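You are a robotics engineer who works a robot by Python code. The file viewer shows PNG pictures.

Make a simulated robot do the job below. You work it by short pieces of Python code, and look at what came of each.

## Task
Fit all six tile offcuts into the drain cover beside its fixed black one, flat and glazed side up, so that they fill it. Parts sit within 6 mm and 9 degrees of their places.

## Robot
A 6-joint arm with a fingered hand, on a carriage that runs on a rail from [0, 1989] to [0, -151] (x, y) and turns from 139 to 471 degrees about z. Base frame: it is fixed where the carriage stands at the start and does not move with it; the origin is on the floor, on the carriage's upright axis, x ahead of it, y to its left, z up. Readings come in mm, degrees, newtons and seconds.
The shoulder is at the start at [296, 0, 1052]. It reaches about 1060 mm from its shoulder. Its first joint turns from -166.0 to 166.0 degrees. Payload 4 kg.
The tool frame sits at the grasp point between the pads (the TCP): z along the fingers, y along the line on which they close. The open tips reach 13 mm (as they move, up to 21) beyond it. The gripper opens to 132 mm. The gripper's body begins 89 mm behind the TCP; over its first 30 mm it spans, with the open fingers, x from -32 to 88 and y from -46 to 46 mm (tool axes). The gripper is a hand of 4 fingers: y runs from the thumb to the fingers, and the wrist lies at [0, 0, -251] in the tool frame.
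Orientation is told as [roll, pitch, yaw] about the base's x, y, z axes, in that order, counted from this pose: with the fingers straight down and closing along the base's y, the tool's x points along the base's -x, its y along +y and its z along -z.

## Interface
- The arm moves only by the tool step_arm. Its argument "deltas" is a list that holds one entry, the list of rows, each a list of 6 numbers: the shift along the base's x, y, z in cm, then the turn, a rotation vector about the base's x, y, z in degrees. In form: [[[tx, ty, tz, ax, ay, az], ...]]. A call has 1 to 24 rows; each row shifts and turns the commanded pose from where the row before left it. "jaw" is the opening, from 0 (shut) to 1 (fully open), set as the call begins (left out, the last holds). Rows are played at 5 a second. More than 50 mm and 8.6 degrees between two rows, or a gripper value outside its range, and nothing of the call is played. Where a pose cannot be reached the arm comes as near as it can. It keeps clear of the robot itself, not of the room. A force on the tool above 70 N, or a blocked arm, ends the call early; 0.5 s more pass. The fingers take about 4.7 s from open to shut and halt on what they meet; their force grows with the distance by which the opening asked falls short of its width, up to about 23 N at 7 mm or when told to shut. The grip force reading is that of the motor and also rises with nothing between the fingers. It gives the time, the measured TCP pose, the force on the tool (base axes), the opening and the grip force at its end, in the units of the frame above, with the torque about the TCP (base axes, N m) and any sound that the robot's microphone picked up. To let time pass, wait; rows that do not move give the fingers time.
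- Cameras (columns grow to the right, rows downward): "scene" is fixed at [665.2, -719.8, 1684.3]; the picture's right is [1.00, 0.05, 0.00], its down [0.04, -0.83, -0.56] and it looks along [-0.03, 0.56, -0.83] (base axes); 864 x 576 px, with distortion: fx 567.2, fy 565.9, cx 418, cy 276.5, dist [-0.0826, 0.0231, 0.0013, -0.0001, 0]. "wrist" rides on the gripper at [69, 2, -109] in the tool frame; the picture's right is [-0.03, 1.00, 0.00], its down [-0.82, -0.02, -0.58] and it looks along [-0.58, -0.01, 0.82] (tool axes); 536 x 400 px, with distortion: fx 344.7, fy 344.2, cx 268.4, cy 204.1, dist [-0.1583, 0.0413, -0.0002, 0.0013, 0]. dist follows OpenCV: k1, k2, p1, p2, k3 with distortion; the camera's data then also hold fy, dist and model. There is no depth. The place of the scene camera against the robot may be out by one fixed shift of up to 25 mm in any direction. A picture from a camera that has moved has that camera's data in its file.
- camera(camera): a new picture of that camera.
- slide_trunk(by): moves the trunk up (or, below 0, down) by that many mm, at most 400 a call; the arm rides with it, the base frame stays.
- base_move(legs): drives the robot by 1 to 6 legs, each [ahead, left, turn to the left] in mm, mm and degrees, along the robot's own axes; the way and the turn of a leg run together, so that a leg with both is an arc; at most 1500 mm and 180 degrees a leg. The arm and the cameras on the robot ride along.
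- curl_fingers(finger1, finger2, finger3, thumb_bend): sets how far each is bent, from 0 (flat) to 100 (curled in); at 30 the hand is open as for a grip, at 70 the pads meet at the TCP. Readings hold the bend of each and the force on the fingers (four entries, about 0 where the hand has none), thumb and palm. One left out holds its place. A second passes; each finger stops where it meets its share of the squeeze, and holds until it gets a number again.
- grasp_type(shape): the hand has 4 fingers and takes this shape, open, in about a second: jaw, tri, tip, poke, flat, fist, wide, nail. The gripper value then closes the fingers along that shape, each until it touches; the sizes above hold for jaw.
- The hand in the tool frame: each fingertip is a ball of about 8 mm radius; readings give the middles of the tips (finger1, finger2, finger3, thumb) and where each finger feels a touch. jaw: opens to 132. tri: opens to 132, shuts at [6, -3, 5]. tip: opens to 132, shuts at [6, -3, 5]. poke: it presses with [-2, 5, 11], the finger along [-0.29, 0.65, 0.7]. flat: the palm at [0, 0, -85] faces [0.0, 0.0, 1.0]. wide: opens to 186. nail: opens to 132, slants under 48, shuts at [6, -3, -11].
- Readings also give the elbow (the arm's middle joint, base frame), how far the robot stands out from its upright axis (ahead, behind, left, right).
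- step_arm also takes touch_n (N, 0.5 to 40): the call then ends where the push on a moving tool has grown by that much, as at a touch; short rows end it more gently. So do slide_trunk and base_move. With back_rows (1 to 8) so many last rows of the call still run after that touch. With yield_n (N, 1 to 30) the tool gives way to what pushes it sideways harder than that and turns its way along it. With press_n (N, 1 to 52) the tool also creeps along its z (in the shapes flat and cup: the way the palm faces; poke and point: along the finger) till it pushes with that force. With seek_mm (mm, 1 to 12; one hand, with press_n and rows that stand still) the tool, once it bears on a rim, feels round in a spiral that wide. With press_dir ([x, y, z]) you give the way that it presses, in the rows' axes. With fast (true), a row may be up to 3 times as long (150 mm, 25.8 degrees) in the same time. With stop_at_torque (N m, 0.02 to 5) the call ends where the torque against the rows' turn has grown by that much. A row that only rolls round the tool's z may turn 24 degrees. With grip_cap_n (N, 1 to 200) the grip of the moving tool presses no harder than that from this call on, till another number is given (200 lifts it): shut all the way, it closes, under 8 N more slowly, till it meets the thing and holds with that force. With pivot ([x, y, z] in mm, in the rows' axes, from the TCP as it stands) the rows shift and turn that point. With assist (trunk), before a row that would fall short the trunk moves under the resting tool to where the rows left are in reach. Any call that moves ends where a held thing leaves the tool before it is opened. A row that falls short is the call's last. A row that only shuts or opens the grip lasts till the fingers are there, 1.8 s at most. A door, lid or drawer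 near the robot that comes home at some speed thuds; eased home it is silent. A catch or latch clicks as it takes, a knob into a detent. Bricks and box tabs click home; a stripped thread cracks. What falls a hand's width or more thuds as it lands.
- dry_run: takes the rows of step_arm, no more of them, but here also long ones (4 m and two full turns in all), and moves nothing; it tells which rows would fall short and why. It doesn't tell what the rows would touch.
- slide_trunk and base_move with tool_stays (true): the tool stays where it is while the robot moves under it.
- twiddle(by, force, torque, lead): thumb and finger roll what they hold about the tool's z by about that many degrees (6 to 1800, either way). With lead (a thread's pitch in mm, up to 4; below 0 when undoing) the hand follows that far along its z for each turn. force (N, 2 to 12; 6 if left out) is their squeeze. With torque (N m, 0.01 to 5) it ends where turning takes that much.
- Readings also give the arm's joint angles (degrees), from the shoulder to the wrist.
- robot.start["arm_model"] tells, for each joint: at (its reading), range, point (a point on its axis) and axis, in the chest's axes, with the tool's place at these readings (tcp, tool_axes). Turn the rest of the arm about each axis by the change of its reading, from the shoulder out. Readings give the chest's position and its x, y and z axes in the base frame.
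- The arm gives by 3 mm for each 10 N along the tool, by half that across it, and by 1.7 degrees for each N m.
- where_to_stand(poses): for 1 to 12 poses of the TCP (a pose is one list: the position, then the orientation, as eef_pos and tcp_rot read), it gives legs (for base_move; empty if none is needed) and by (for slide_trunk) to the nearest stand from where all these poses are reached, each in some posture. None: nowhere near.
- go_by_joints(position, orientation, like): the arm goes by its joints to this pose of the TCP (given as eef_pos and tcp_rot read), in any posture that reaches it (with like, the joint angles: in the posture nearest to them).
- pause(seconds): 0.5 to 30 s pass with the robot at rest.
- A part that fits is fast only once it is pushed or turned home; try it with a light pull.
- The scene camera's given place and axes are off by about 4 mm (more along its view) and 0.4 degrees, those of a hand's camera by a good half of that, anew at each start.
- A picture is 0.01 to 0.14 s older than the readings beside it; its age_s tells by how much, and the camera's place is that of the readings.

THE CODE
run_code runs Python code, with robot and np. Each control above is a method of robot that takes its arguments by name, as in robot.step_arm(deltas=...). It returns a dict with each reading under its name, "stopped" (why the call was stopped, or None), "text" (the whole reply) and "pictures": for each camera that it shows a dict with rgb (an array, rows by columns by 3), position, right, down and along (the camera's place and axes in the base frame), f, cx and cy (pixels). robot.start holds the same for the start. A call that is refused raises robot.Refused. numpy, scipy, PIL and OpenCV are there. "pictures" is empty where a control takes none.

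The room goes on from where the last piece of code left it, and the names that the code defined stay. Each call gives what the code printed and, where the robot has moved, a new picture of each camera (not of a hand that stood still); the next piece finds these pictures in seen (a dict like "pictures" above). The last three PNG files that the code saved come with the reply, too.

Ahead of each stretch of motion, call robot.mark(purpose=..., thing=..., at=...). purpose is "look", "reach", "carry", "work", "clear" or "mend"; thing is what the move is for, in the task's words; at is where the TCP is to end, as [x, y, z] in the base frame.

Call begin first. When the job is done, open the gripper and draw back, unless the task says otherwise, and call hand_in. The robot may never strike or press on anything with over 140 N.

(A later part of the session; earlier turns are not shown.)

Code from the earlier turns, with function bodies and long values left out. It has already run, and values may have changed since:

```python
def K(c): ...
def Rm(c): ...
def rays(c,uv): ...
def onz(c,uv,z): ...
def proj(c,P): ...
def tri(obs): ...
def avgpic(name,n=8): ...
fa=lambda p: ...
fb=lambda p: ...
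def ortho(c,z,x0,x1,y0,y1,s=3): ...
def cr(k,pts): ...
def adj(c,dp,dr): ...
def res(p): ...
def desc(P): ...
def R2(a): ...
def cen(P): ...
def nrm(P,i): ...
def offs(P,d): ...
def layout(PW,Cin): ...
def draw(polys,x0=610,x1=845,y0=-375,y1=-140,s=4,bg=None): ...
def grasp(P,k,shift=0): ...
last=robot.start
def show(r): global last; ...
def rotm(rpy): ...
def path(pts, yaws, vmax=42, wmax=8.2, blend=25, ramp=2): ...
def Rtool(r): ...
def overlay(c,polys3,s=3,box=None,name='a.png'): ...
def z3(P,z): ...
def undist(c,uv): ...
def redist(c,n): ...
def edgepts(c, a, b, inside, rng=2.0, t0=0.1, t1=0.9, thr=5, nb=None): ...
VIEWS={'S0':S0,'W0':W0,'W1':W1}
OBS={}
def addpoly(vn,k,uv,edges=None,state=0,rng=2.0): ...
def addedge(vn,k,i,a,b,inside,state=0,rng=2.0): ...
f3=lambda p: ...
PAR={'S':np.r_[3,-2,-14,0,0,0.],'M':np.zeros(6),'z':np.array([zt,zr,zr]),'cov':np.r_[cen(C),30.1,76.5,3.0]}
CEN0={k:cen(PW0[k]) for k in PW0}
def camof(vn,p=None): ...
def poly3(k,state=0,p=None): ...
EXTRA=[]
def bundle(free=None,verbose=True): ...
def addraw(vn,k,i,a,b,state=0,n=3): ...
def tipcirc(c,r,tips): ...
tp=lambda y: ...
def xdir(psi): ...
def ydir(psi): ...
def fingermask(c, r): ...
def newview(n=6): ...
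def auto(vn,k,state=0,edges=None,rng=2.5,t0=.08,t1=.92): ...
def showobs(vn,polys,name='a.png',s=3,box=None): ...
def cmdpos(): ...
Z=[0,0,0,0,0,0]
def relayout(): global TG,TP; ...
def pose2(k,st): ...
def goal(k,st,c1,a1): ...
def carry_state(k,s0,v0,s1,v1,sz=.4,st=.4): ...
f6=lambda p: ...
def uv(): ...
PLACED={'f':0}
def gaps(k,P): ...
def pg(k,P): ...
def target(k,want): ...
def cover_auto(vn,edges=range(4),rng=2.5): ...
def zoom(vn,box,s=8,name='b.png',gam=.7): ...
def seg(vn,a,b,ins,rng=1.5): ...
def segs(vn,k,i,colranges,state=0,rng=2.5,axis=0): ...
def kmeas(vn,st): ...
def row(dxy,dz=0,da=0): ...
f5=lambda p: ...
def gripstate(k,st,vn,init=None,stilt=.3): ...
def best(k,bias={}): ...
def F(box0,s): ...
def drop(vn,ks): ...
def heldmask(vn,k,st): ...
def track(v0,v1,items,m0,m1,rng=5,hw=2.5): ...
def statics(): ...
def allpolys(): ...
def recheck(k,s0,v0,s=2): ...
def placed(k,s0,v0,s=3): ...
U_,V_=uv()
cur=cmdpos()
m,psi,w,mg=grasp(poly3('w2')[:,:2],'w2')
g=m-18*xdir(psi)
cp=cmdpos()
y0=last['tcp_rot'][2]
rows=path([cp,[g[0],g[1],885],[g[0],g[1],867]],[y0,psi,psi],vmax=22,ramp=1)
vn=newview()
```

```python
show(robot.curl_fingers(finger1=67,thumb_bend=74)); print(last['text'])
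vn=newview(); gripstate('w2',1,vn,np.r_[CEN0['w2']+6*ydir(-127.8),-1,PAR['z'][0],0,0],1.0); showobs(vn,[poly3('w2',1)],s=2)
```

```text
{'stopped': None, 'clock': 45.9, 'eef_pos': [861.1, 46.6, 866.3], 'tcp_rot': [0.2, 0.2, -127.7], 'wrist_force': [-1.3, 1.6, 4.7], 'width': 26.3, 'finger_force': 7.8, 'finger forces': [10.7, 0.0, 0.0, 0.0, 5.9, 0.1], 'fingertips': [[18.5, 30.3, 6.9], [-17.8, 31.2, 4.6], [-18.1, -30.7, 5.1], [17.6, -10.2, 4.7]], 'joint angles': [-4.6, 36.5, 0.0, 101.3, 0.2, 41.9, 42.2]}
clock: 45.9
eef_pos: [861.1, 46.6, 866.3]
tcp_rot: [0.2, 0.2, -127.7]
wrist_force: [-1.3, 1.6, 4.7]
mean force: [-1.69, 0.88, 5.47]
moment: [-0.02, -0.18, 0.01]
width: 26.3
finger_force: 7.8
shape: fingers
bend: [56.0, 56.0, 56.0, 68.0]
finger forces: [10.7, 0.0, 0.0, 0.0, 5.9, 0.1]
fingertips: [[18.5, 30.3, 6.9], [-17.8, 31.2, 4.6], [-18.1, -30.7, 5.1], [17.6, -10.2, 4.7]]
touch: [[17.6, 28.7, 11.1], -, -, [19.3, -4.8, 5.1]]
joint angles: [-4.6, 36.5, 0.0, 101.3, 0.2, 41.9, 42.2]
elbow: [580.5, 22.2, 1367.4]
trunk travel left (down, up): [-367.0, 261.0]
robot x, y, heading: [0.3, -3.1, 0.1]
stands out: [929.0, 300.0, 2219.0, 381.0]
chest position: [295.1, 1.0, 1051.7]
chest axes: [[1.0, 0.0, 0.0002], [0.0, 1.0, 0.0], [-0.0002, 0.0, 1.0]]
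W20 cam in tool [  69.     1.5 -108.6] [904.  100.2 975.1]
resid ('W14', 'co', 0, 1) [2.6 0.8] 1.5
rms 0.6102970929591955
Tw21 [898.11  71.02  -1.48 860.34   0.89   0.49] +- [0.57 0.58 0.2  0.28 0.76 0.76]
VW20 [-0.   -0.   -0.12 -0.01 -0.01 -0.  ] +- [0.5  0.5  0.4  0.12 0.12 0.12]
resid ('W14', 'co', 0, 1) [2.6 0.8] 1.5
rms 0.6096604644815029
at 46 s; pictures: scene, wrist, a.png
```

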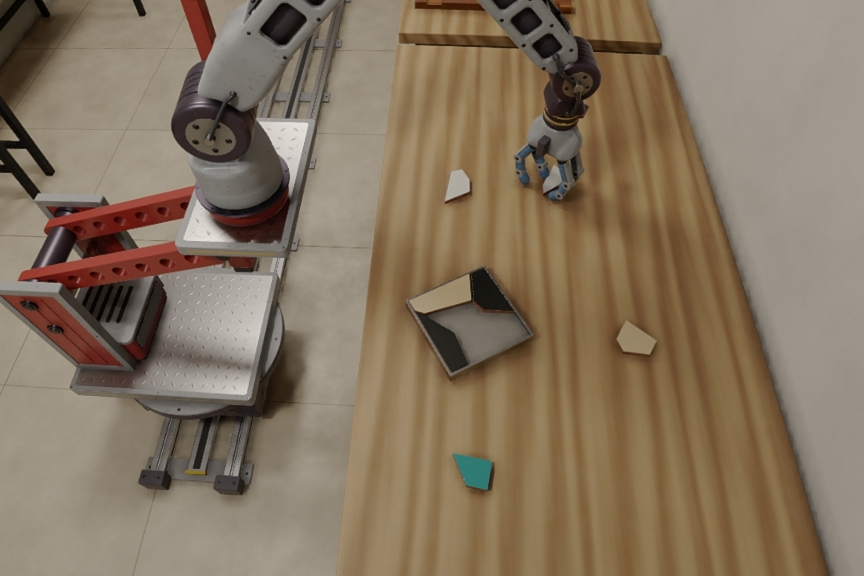

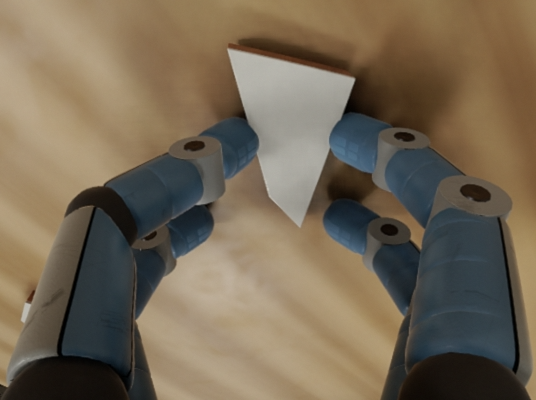

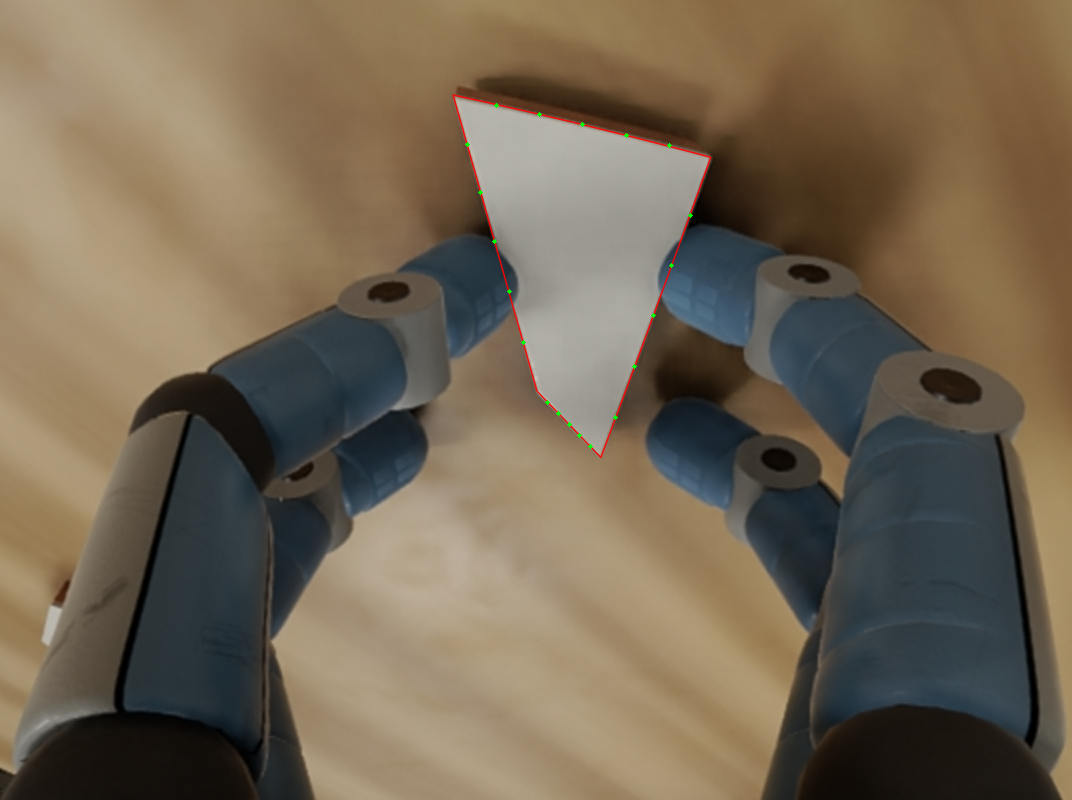

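```python
relayout(); c1,a1=target('w2',{'wall1':2.0,'wall2':2.0}); g,da=goal('w2',1,c1,a1); print(g,da)
robot.mark(purpose='carry',thing='small white tile offcut',at=[float(g[0]),float(g[1]),884.])
show(robot.step_arm(deltas=[[row([0,0],4),row([0,0],8),row([0,0],8)]])); print(last['text'])
vn=newview(); carry_state('w2',1,'W20',2,vn,1.5,6)
for rng in(7,2): auto(vn,'w2',2,rng=rng); bundle(['Tw22'],rng==2)
showobs(vn,[poly3('w2',2),poly3('w2',2)-[0,0,8]],s=3)
```

```text
gaps [1.62 1.86] rms 0.24
w2 {'wall1': [2.0, 2.0], 'wall2': [2.0, 2.0]}
[ 760.44084406 -294.36864988] -6.981303330631493
{'stopped': None, 'clock': 47.0, 'eef_pos': [861.7, 44.8, 884.0], 'tcp_rot': [-0.2, 0.2, -127.8], 'wrist_force': [0.3, -0.2, -0.5], 'width': 26.8, 'finger_force': 2.4, 'finger forces': [2.9, 0.0, 0.0, 0.1, 3.0, 0.0], 'fingertips': [[18.3, 33.6, 8.9], [-17.8, 31.2, 4.6], [-18.1, -30.7, 5.1], [18.4, -7.9, 4.2]], 'joint angles': [-4.5, 35.0, 0.0, 100.7, 0.2, 44.2, 42.1]}
clock: 47.0
eef_pos: [861.7, 44.8, 884.0]
tcp_rot: [-0.2, 0.2, -127.8]
wrist_force: [0.3, -0.2, -0.5]
moment: [0.02, -0.01, -0.01]
width: 26.8
finger_force: 2.4
shape: fingers
bend: [53.0, 56.0, 56.0, 69.0]
finger forces: [2.9, 0.0, 0.0, 0.1, 3.0, 0.0]
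fingertips: [[18.3, 33.6, 8.9], [-17.8, 31.2, 4.6], [-18.1, -30.7, 5.1], [18.4, -7.9, 4.2]]
touch: [[20.2, 28.2, 8.9], -, -, [20.5, -2.6, 5.4]]
joint angles: [-4.5, 35.0, 0.0, 100.7, 0.2, 44.2, 42.1]
elbow: [574.8, 22.0, 1375.7]
joints allow a turn about the tool's z of: [130.0, -210.0]
trunk travel left (down, up): [-367.0, 261.0]
robot x, y, heading: [0.3, -3.1, 0.1]
stands out: [929.0, 300.0, 2219.0, 381.0]
chest position: [295.3, 1.0, 1051.6]
chest axes: [[1.0, 0.0, 0.0], [0.0, 1.0, 0.0], [0.0, 0.0, 1.0]]
W21 cam in tool [  69.6    1.5 -108.1] [905.6  98.3 992.3]
resid ('W14', 'co', 0, 1) [2.6 0.8] 1.5
rms 0.6154699635471635
Tw22 [901.24  68.04  -1.29 877.46   6.13   6.31] +- [0.17 0.2  0.21 0.67 1.29 1.17]
resid ('W14', 'co', 0, 1) [2.6 0.8] 1.5
rms 0.6131936104245268
at 47 s; pictures: scene, wrist, a.png
```

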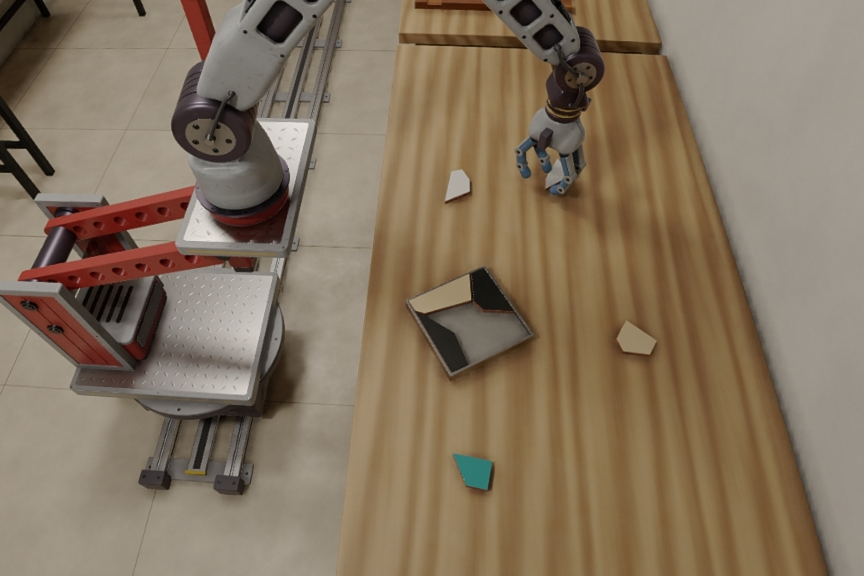

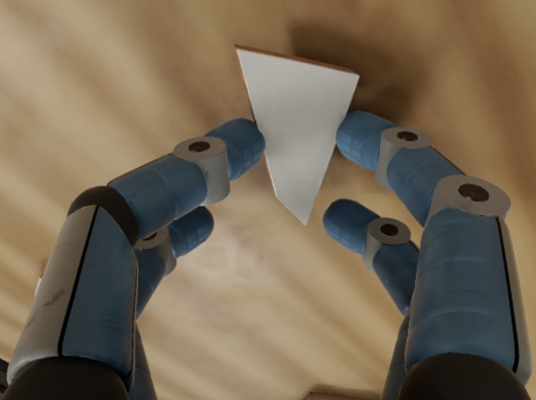

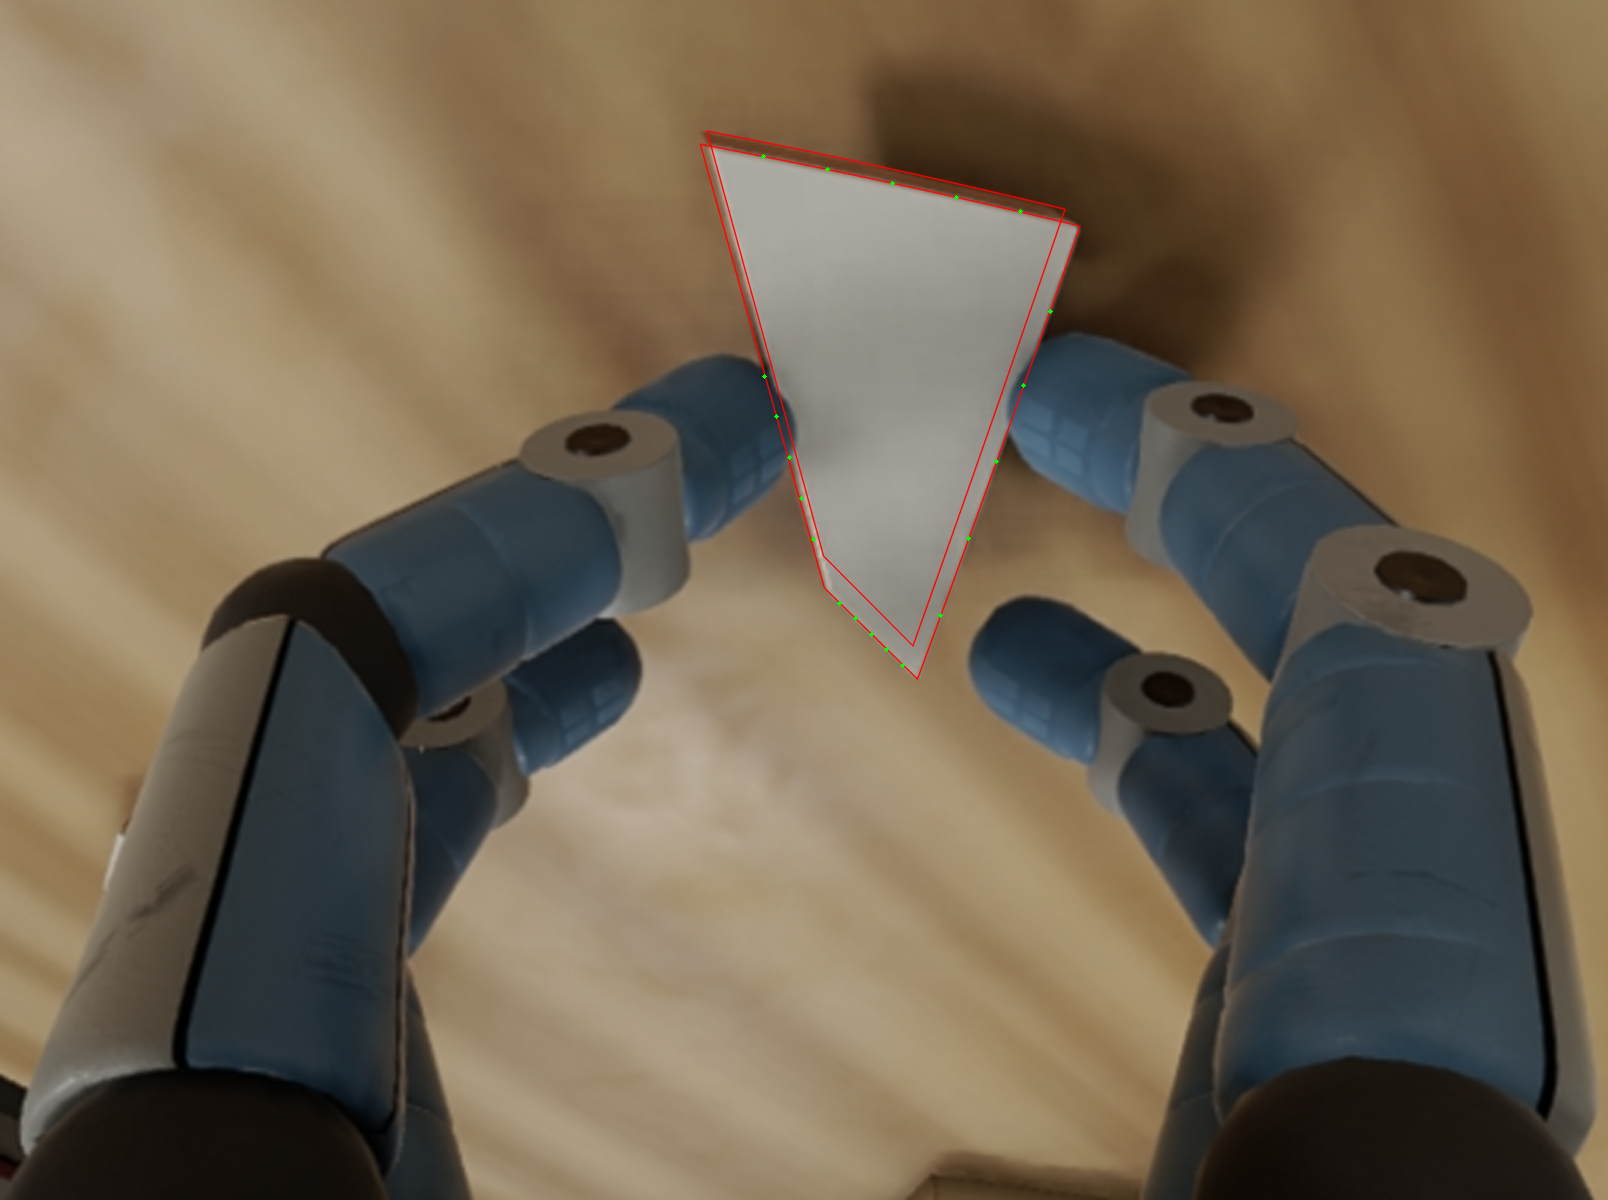

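```python
drop('W21',('w2',))
p=last['eef_pos']; robot.mark(purpose='mend',thing='small white tile offcut',at=[p[0],p[1],869.])
show(robot.step_arm(deltas=[[row([0,0],-7),row([0,0],-5),row([0,0],-2.3)]]))
show(robot.step_arm(deltas=[[Z]],jaw=50/132)); print(last['text'])
def tablestate(k,st,vn,init):
    nm='T%s%d'%(k,st); PAR[nm]=np.r_[init[:3],PAR['z'][0],0,0]
    EXTRA.append(lambda p:[(p[nm][3]-p['z'][0])/.05,p[nm][4]/.02,p[nm][5]/.02])
    for rng in(10,4,2): auto(vn,k,st,rng=rng); bundle([nm],rng==2)
vn=newview(); tablestate('w2',3,vn,PAR['Tw22']); showobs(vn,[poly3('w2',3)],s=2)
```

```text
{'stopped': 'stopped in row 3: the held thing left the tool; the commanded pose is now the measured one', 'clock': 48.3, 'eef_pos': [863.0, 45.4, 871.5], 'tcp_rot': [-0.1, 0.3, -127.8], 'wrist_force': [0.6, -0.6, 1.0], 'width': 17.5, 'finger_force': 1.1, 'finger forces': [0.7, 0.0, 0.0, 0.0, 0.4, 0.0], 'fingertips': [[18.0, 28.5, 8.8], [-17.8, 31.2, 4.6], [-18.1, -30.7, 5.1], [18.3, -3.3, 2.6]], 'joint angles': [-4.5, 36.2, 0.0, 100.9, 0.3, 42.8, 42.1]}
{'stopped': None, 'clock': 49.6, 'eef_pos': [862.7, 45.5, 871.0], 'tcp_rot': [-0.2, 0.2, -127.8], 'wrist_force': [0.3, 0.7, 0.7], 'width': 51.1, 'finger_force': 0.1, 'finger forces': [0.1, 0.0, 0.1, 0.1, 0.1, 0.1], 'fingertips': [[18.3, 32.8, 4.5], [-18.1, 32.9, 5.1], [-17.9, -32.5, 5.0], [18.3, -34.4, 5.5]], 'joint angles': [-4.5, 36.2, 0.0, 100.9, 0.2, 42.9, 42.1]}
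clock: 49.6
eef_pos: [862.7, 45.5, 871.0]
tcp_rot: [-0.2, 0.2, -127.8]
wrist_force: [0.3, 0.7, 0.7]
mean force: [0.42, -0.1, 1.0]
moment: [-0.02, 0.01, -0.02]
width: 51.1
finger_force: 0.1
shape: tip
bend: [55.0, 55.0, 55.0, 54.0]
finger forces: [0.1, 0.0, 0.1, 0.1, 0.1, 0.1]
fingertips: [[18.3, 32.8, 4.5], [-18.1, 32.9, 5.1], [-17.9, -32.5, 5.0], [18.3, -34.4, 5.5]]
joint angles: [-4.5, 36.2, 0.0, 100.9, 0.2, 42.9, 42.1]
elbow: [577.5, 21.2, 1372.0]
joints allow a turn about the tool's z of: [130.0, -210.0]
trunk travel left (down, up): [-367.0, 261.0]
robot x, y, heading: [0.3, -3.1, 0.1]
stands out: [932.0, 300.0, 2219.0, 381.0]
chest position: [295.3, 1.0, 1051.6]
chest axes: [[1.0, 0.0, 0.0], [0.0, 1.0, 0.0], [0.0, 0.0, 1.0]]
W22 cam in tool [  68.5    0.6 -108.1] [905.2  98.7 979.3]
resid ('W14', 'co', 0, 1) [2.6 0.8] 1.5
resid ('W22', 'w2', 3, 0) [ 0.  11.5] 16
resid ('W22', 'w2', 3, 1) [ 3. -1.] 26
resid ('W22', 'w2', 3, 2) [3.6 0.4] 21
rms 0.824823074278435
resid ('W14', 'co', 0, 1) [2.6 0.8] 1.5
resid ('W22', 'w2', 3, 0) [-3.5  2.3] 13
resid ('W22', 'w2', 3, 1) [ 2.6 -2.8] 27
rms 0.6588476833985557
Tw23 [899.97  66.75   2.77 860.29   0.    -0.  ] +- [0.11 0.25 0.38 0.05 0.02 0.02]
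resid ('W14', 'co', 0, 1) [2.6 0.8] 1.5
resid ('W22', 'w2', 3, 1) [ 1.5 -2.6] 14
rms 0.6320101363994856
at 50 s; pictures: scene, wrist, a.png
```

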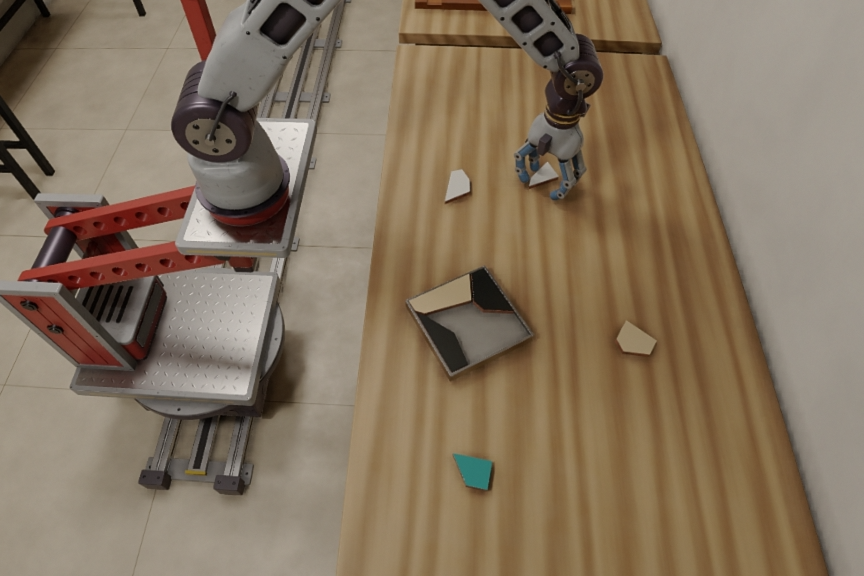

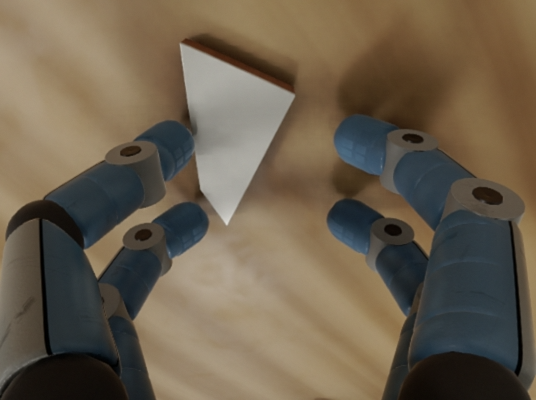

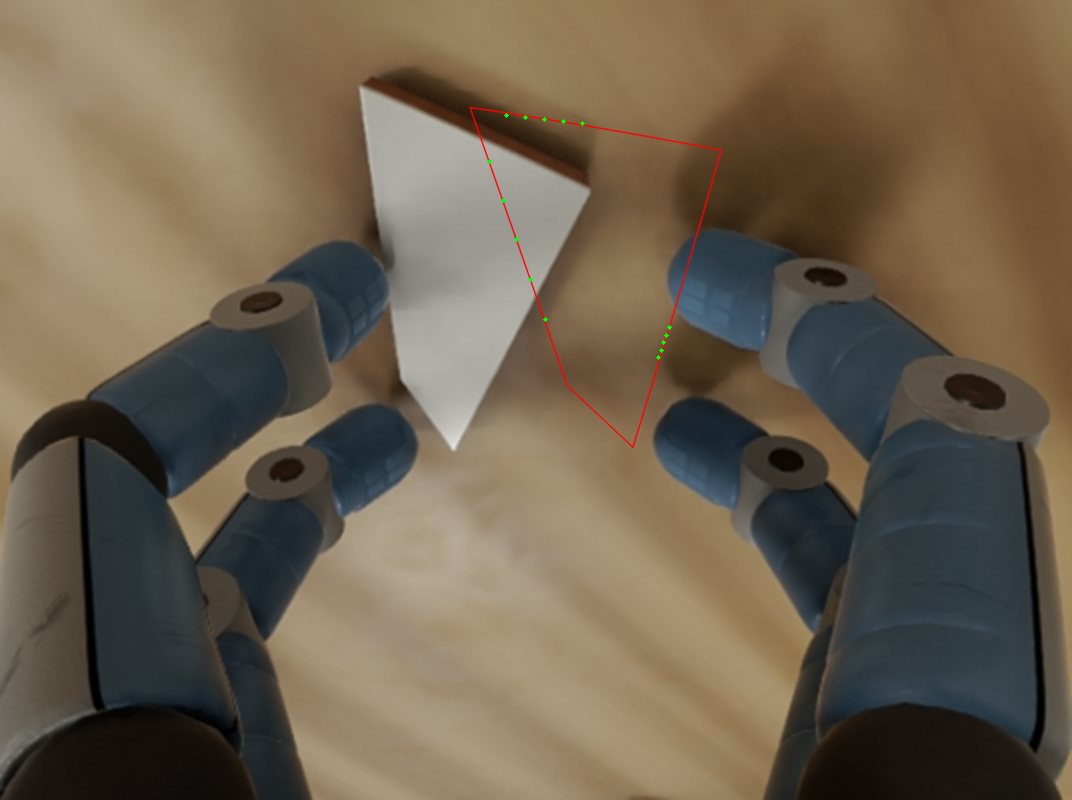

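```python
drop('W22',('w2',)); f2=F((0,0),2)
uvp=f2([(454,450),(591,189),(360,86),(401,377)])
addpoly('W22','w2',uvp,state=3)
Q=onz(camof('W22'),uvp,PAR['z'][0])[:,:2]; print(desc(Q))
PAR['Tw23'][:3]+=np.r_[-25*ydir(-127.8),-15]
bundle(['Tw23']); showobs('W22',[poly3('w2',3)],s=2)
for sh in(-22,-21,-20,0,14,15,16): print(sh,grasp(poly3('w2',3)[:,:2],'w2',sh))
```

```text
L [65.1 42.8 57.5 21.7] dir [  25.4  115.9 -128.1 -102.5] ang [ 52.1  89.5  63.9 154.5] A 1661
Tw23 [881.48  78.08 -13.42 860.28   0.    -0.  ] +- [0.07 0.11 0.16 0.05 0.02 0.02]
resid ('W14', 'co', 0, 1) [2.6 0.8] 1.5
rms 0.6079526694903933
-22 (array([843.70286148,  53.04797397]), np.float64(-141.2122734695773), np.float64(19.878024406368603), array([22.2, 43.8, 54. ,  4.3]))
-21 (array([844.48233366,  53.67441083]), np.float64(-141.2122734695773), np.float64(20.349488007225524), array([23.2, 42.8, 52.9,  5.3]))
-20 (array([845.26180583,  54.30084768]), np.float64(-141.2122734695773), np.float64(20.820951608082584), array([24.2, 41.7, 51.9,  6.3]))
0 (array([860.8512493 ,  66.82958474]), np.float64(-141.2122734695773), np.float64(30.250223625221555), array([44.8, 21.2, 31.3, 26.9]))
14 (array([871.76385973,  75.59970069]), np.float64(-141.2122734695773), np.float64(36.850714037218836), array([59.2,  6.8, 17. , 41.3]))
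15 (array([872.5433319 ,  76.22613754]), np.float64(-141.2122734695773), np.float64(37.32217763807583), array([60.2,  5.8, 15.9, 42.3]))
16 (array([873.32280407,  76.85257439]), np.float64(-141.2122734695773), np.float64(37.79364123893274), array([61.2,  4.7, 14.9, 43.3]))
at 50 s; pictures: a.png
```

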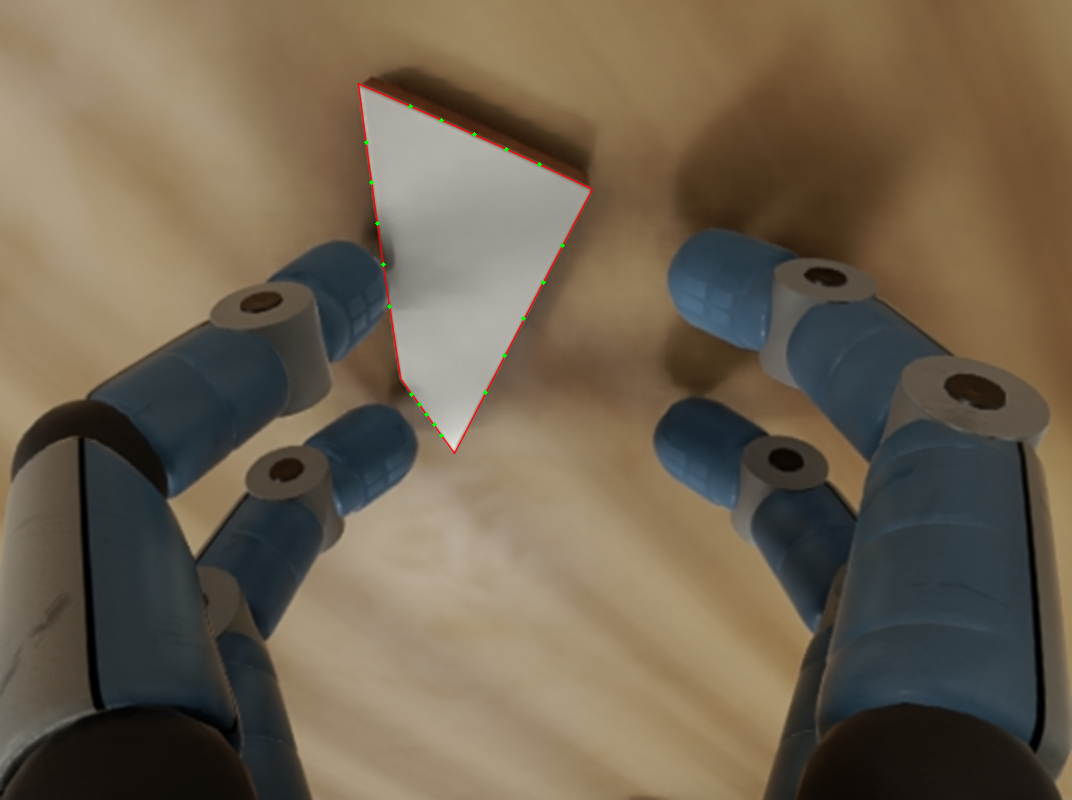

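```python
m,psi,w,mg=grasp(poly3('w2',3)[:,:2],'w2',-3); cp=cmdpos(); y0=last['tcp_rot'][2]
robot.mark(purpose='mend',thing='small white tile offcut',at=[float(m[0]),float(m[1]),864.])
rows=path([cp,[m[0],m[1],871],[m[0],m[1],867]],[y0,psi,psi],vmax=15,ramp=1,blend=5)
show(robot.step_arm(deltas=[rows]))
show(robot.step_arm(deltas=[[Z]*3],press_n=3))
def intool(vn,k,st):
    # outline in the tool frame, by the mean camera mounting
    Ws=[v for n,v in VIEWS.items() if n[0]=='W']
    pc=np.mean([Rtool(v['r']).T@(v['position']-v['r']['eef_pos']) for v in Ws],0); A=np.mean([Rm(v)@Rtool(v['r']) for v in Ws],0)
    c=adj(VIEWS[vn],PAR['V'+vn][:3],PAR['V'+vn][3:]); return ((poly3(k,st)-c['position'])@Rm(c).T)@A+pc
vn=newview(); auto(vn,'w2',3,rng=7); bundle(['V'+vn,'VW22','Tw23']); P=intool(vn,'w2',3); print(P.round(1),cen(P[:,:2]))
```

```text
{'stopped': None, 'clock': 50.5, 'eef_pos': [857.4, 66.0, 865.6], 'tcp_rot': [0.1, 0.1, -141.4], 'wrist_force': [0.3, 0.2, 0.1], 'width': 50.6, 'finger_force': 0.1, 'finger forces': [0.0, 0.0, 0.0, 0.0, 0.0, 0.0], 'fingertips': [[18.3, 32.8, 4.5], [-18.1, 32.9, 5.1], [-17.9, -32.5, 5.0], [18.1, -32.3, 5.0]], 'joint angles': [-6.6, 36.3, 0.0, 101.4, 0.1, 42.3, 57.9]}
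{'stopped': None, 'clock': 51.4, 'eef_pos': [857.6, 65.8, 864.3], 'tcp_rot': [0.0, 0.1, -141.2], 'wrist_force': [0.1, -0.5, -0.8], 'width': 50.6, 'finger_force': 0.0, 'finger forces': [0.0, 0.1, 0.0, 0.0, 0.0, 0.1], 'fingertips': [[18.3, 32.8, 4.5], [-18.1, 32.9, 5.1], [-17.9, -32.5, 5.0], [18.1, -32.3, 5.0]], 'joint angles': [-6.6, 36.5, 0.0, 101.5, 0.1, 42.0, 57.7]}
W23 cam in tool [  67.6    2.6 -110.8] [911.8 106.  975.2]
VW23 [ 0.13  0.42 -0.48  0.05 -0.03 -0.02] +- [0.39 0.44 0.34 0.12 0.11 0.11]
VW22 [-0.13 -0.42  0.27 -0.06  0.03  0.02] +- [0.39 0.44 0.31 0.12 0.11 0.11]
Tw23 [881.19  77.45 -13.46 860.29   0.    -0.  ] +- [0.41 0.45 0.14 0.05 0.02 0.02]
resid ('W14', 'co', 0, 1) [2.6 0.8] 1.5
rms 0.6030625915583846
[[-38.7   5.8   5.2]
 [ 25.5  21.1   5.3]
 [ 35.4 -21.2   5.5]
 [-21.3  -7.9   5.3]] [4.86238439 0.32781935]
at 51 s; pictures: scene, wrist
```

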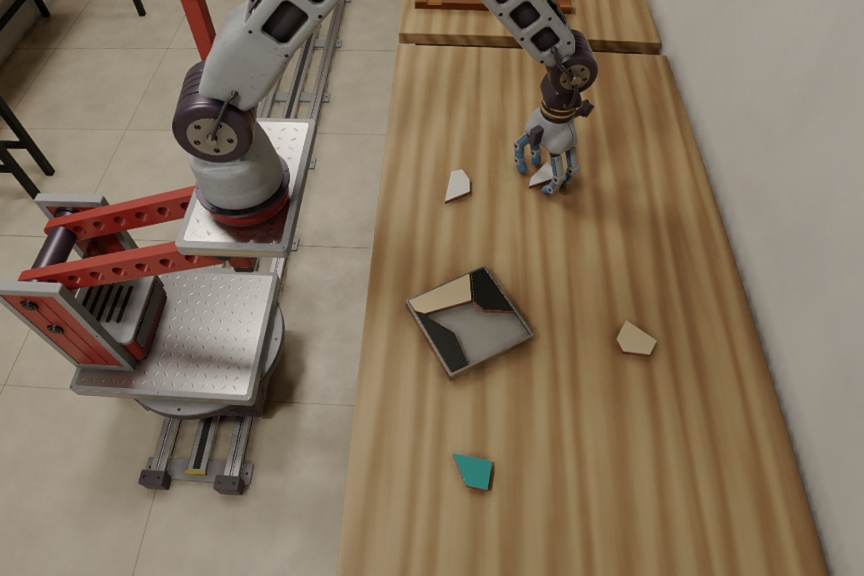

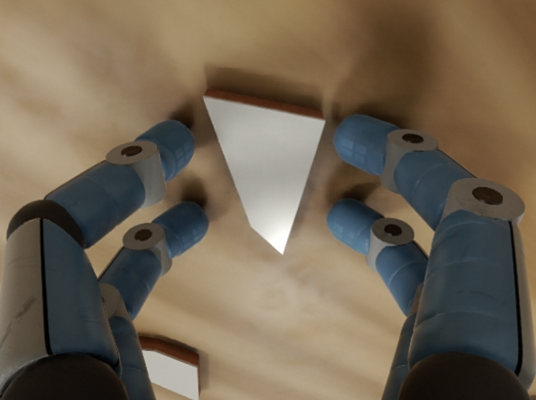

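```python
show(robot.step_arm(deltas=[[Z]*2],press_n=3))
show(robot.step_arm(deltas=[[Z]*3],jaw=0,grip_cap_n=8,press_n=3)); print(last.get('touch'))
vn=newview(); gripstate('w2',4,vn,PAR['Tw23'].copy(),1.0); showobs(vn,[poly3('w2',4)],s=2); print(intool(vn,'w2',4).round(1))
```

```text
{'stopped': None, 'clock': 51.9, 'eef_pos': [858.1, 65.3, 864.6], 'tcp_rot': [0.0, 0.1, -141.2], 'wrist_force': [-0.6, 0.4, 4.4], 'width': 50.9, 'finger_force': 0.0, 'finger forces': [2.4, 0.0, 2.3, 0.0, 0.0, 0.0], 'fingertips': [[18.3, 32.8, 4.5], [-18.1, 32.9, 5.1], [-17.9, -32.5, 5.0], [18.1, -32.3, 5.0]], 'joint angles': [-6.6, 36.5, 0.0, 101.5, 0.1, 41.8, 57.8]}
{'stopped': None, 'clock': 54.6, 'eef_pos': [858.1, 64.2, 864.1], 'tcp_rot': [0.0, 0.2, -141.2], 'wrist_force': [0.3, -0.1, 3.5], 'width': 28.5, 'finger_force': 8.6, 'finger forces': [7.4, 5.1, 5.9, 0.0, 5.3, 0.0], 'fingertips': [[17.8, 23.6, 4.2], [-18.4, 16.4, 4.2], [-18.3, -13.5, 4.8], [18.8, -23.8, 5.0]], 'joint angles': [-6.6, 36.6, 0.0, 101.5, 0.1, 41.7, 57.7]}
[[19.1, 20.8, 7.1], [-17.6, 11.0, 5.0], [-17.5, -9.5, 4.9], [19.4, -18.6, 3.9]]
W24 cam in tool [  69.5    0.1 -108.2] [912.  107.4 972.5]
resid ('W14', 'co', 0, 1) [2.6 0.8] 1.5
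rms 0.5985354538022085
Tw24 [881.56  79.83 -13.03 860.28   0.22  -0.55] +- [0.59 0.59 0.25 0.28 0.72 0.58]
VW24 [-0.    0.    0.04 -0.    0.01 -0.  ] +- [0.5  0.5  0.41 0.12 0.12 0.12]
resid ('W14', 'co', 0, 1) [2.6 0.8] 1.5
rms 0.5984799322594991
[[-37.7   5.3   3.6]
 [ 26.6  19.9   3.2]
 [ 36.2 -22.5   3.3]
 [-20.4  -8.7   3.5]]
at 55 s; pictures: scene, wrist, a.png
```

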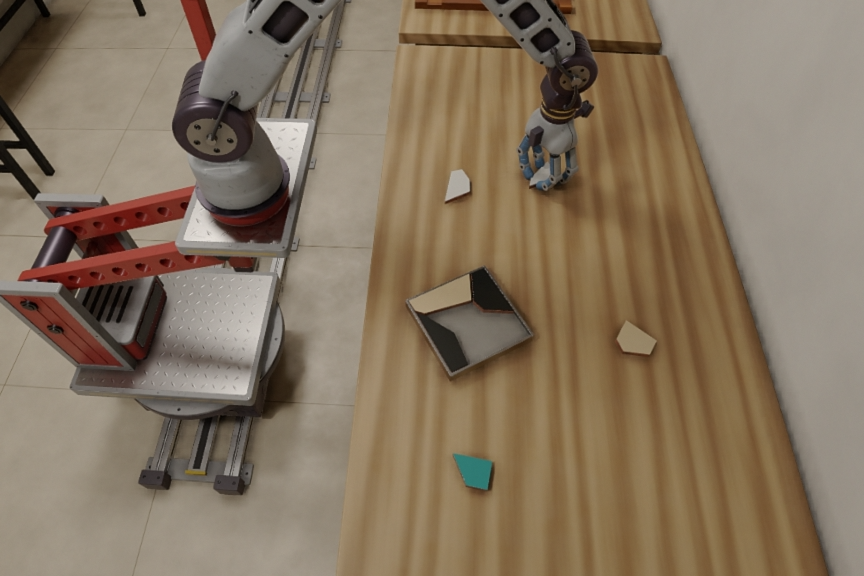

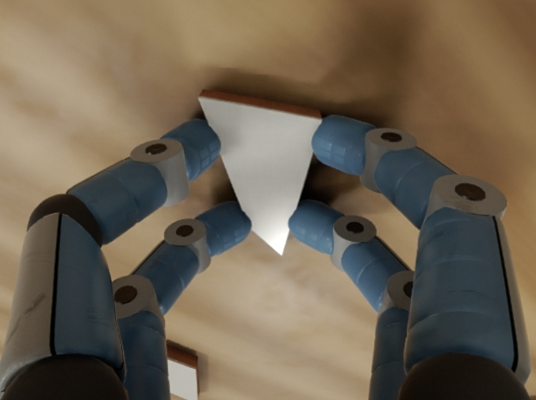

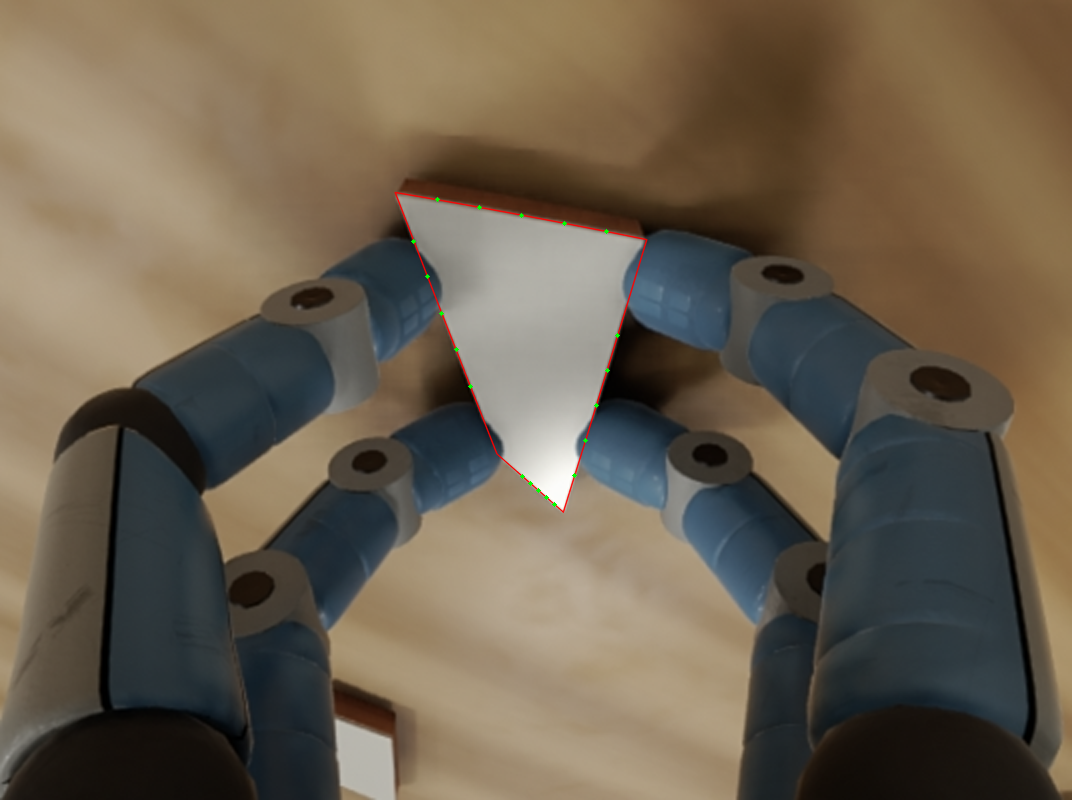

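```python
def sep(P,Q):
    return max(max(min(nrm(A,i)@(q-A[i]) for q in B) for i in range(len(A))) for A,B in((P,Q),(Q,P)))
def pg(k,P): print(k,{a:np.round(b,1).tolist() for a,b in gaps(k,P).items()},{b:round(float(sep(P[:,:2],poly3(b,s)[:,:2])),1) for b,s in PLACED.items() if b!=k and sep(P[:,:2],poly3(b,s)[:,:2])<8})
c1,a1=target('w2',{'wall1':1.8,'wall2':1.8}); g,da=goal('w2',4,c1,a1); print(g,da)
robot.mark(purpose='carry',thing='small white tile offcut',at=[float(g[0]),float(g[1]),884.])
cur=np.array(last['eef_pos']); y0=last['tcp_rot'][2]
rows=[[0,0,.6,0,0,0]]+path([cur+[0,0,5],[cur[0],cur[1],912],[g[0],g[1],912],[g[0],g[1],890]],[y0,y0,y0+da,y0+da],vmax=36,ramp=2,blend=20)
show(robot.step_arm(deltas=[rows]))
vn=newview(); carry_state('w2',4,'W24',5,vn,.6,1.0)
auto(vn,'w2',5,rng=3); bundle(['Tw25'])
showobs(vn,allpolys()+[poly3('w2',5)]); zoom(vn,(0,0,436,330),3)
```

```text
w2 {'wall1': [1.8, 1.8], 'wall2': [1.8, 1.8]} {'f': 1.4}
[ 778.27565002 -292.13982564] 4.561193361378246
{'stopped': None, 'clock': 58.3, 'eef_pos': [776.0, -290.7, 888.8], 'tcp_rot': [-0.1, 0.2, -136.5], 'wrist_force': [-0.6, 0.8, -0.6], 'width': 28.1, 'finger_force': 5.2, 'finger forces': [4.5, 4.7, 4.8, 0.0, 4.4, 0.0], 'fingertips': [[18.4, 25.1, 4.9], [-17.5, 16.4, 5.5], [-18.3, -13.5, 4.8], [18.8, -23.8, 5.0]], 'joint angles': [31.2, 34.0, 0.0, 101.8, 0.3, 44.3, 15.1]}
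W25 cam in tool [  68.2    0.1 -109.2] [ 825.4 -244.2  998.2]
Tw25 [ 796.98 -273.94   -8.09  885.57   -0.28   -0.06] +- [0.18 0.17 0.22 0.46 0.71 0.62]
resid ('W14', 'co', 0, 1) [2.6 0.8] 1.5
rms 0.5964004612391566
at 58 s; pictures: scene, wrist, a.png, b.png
```

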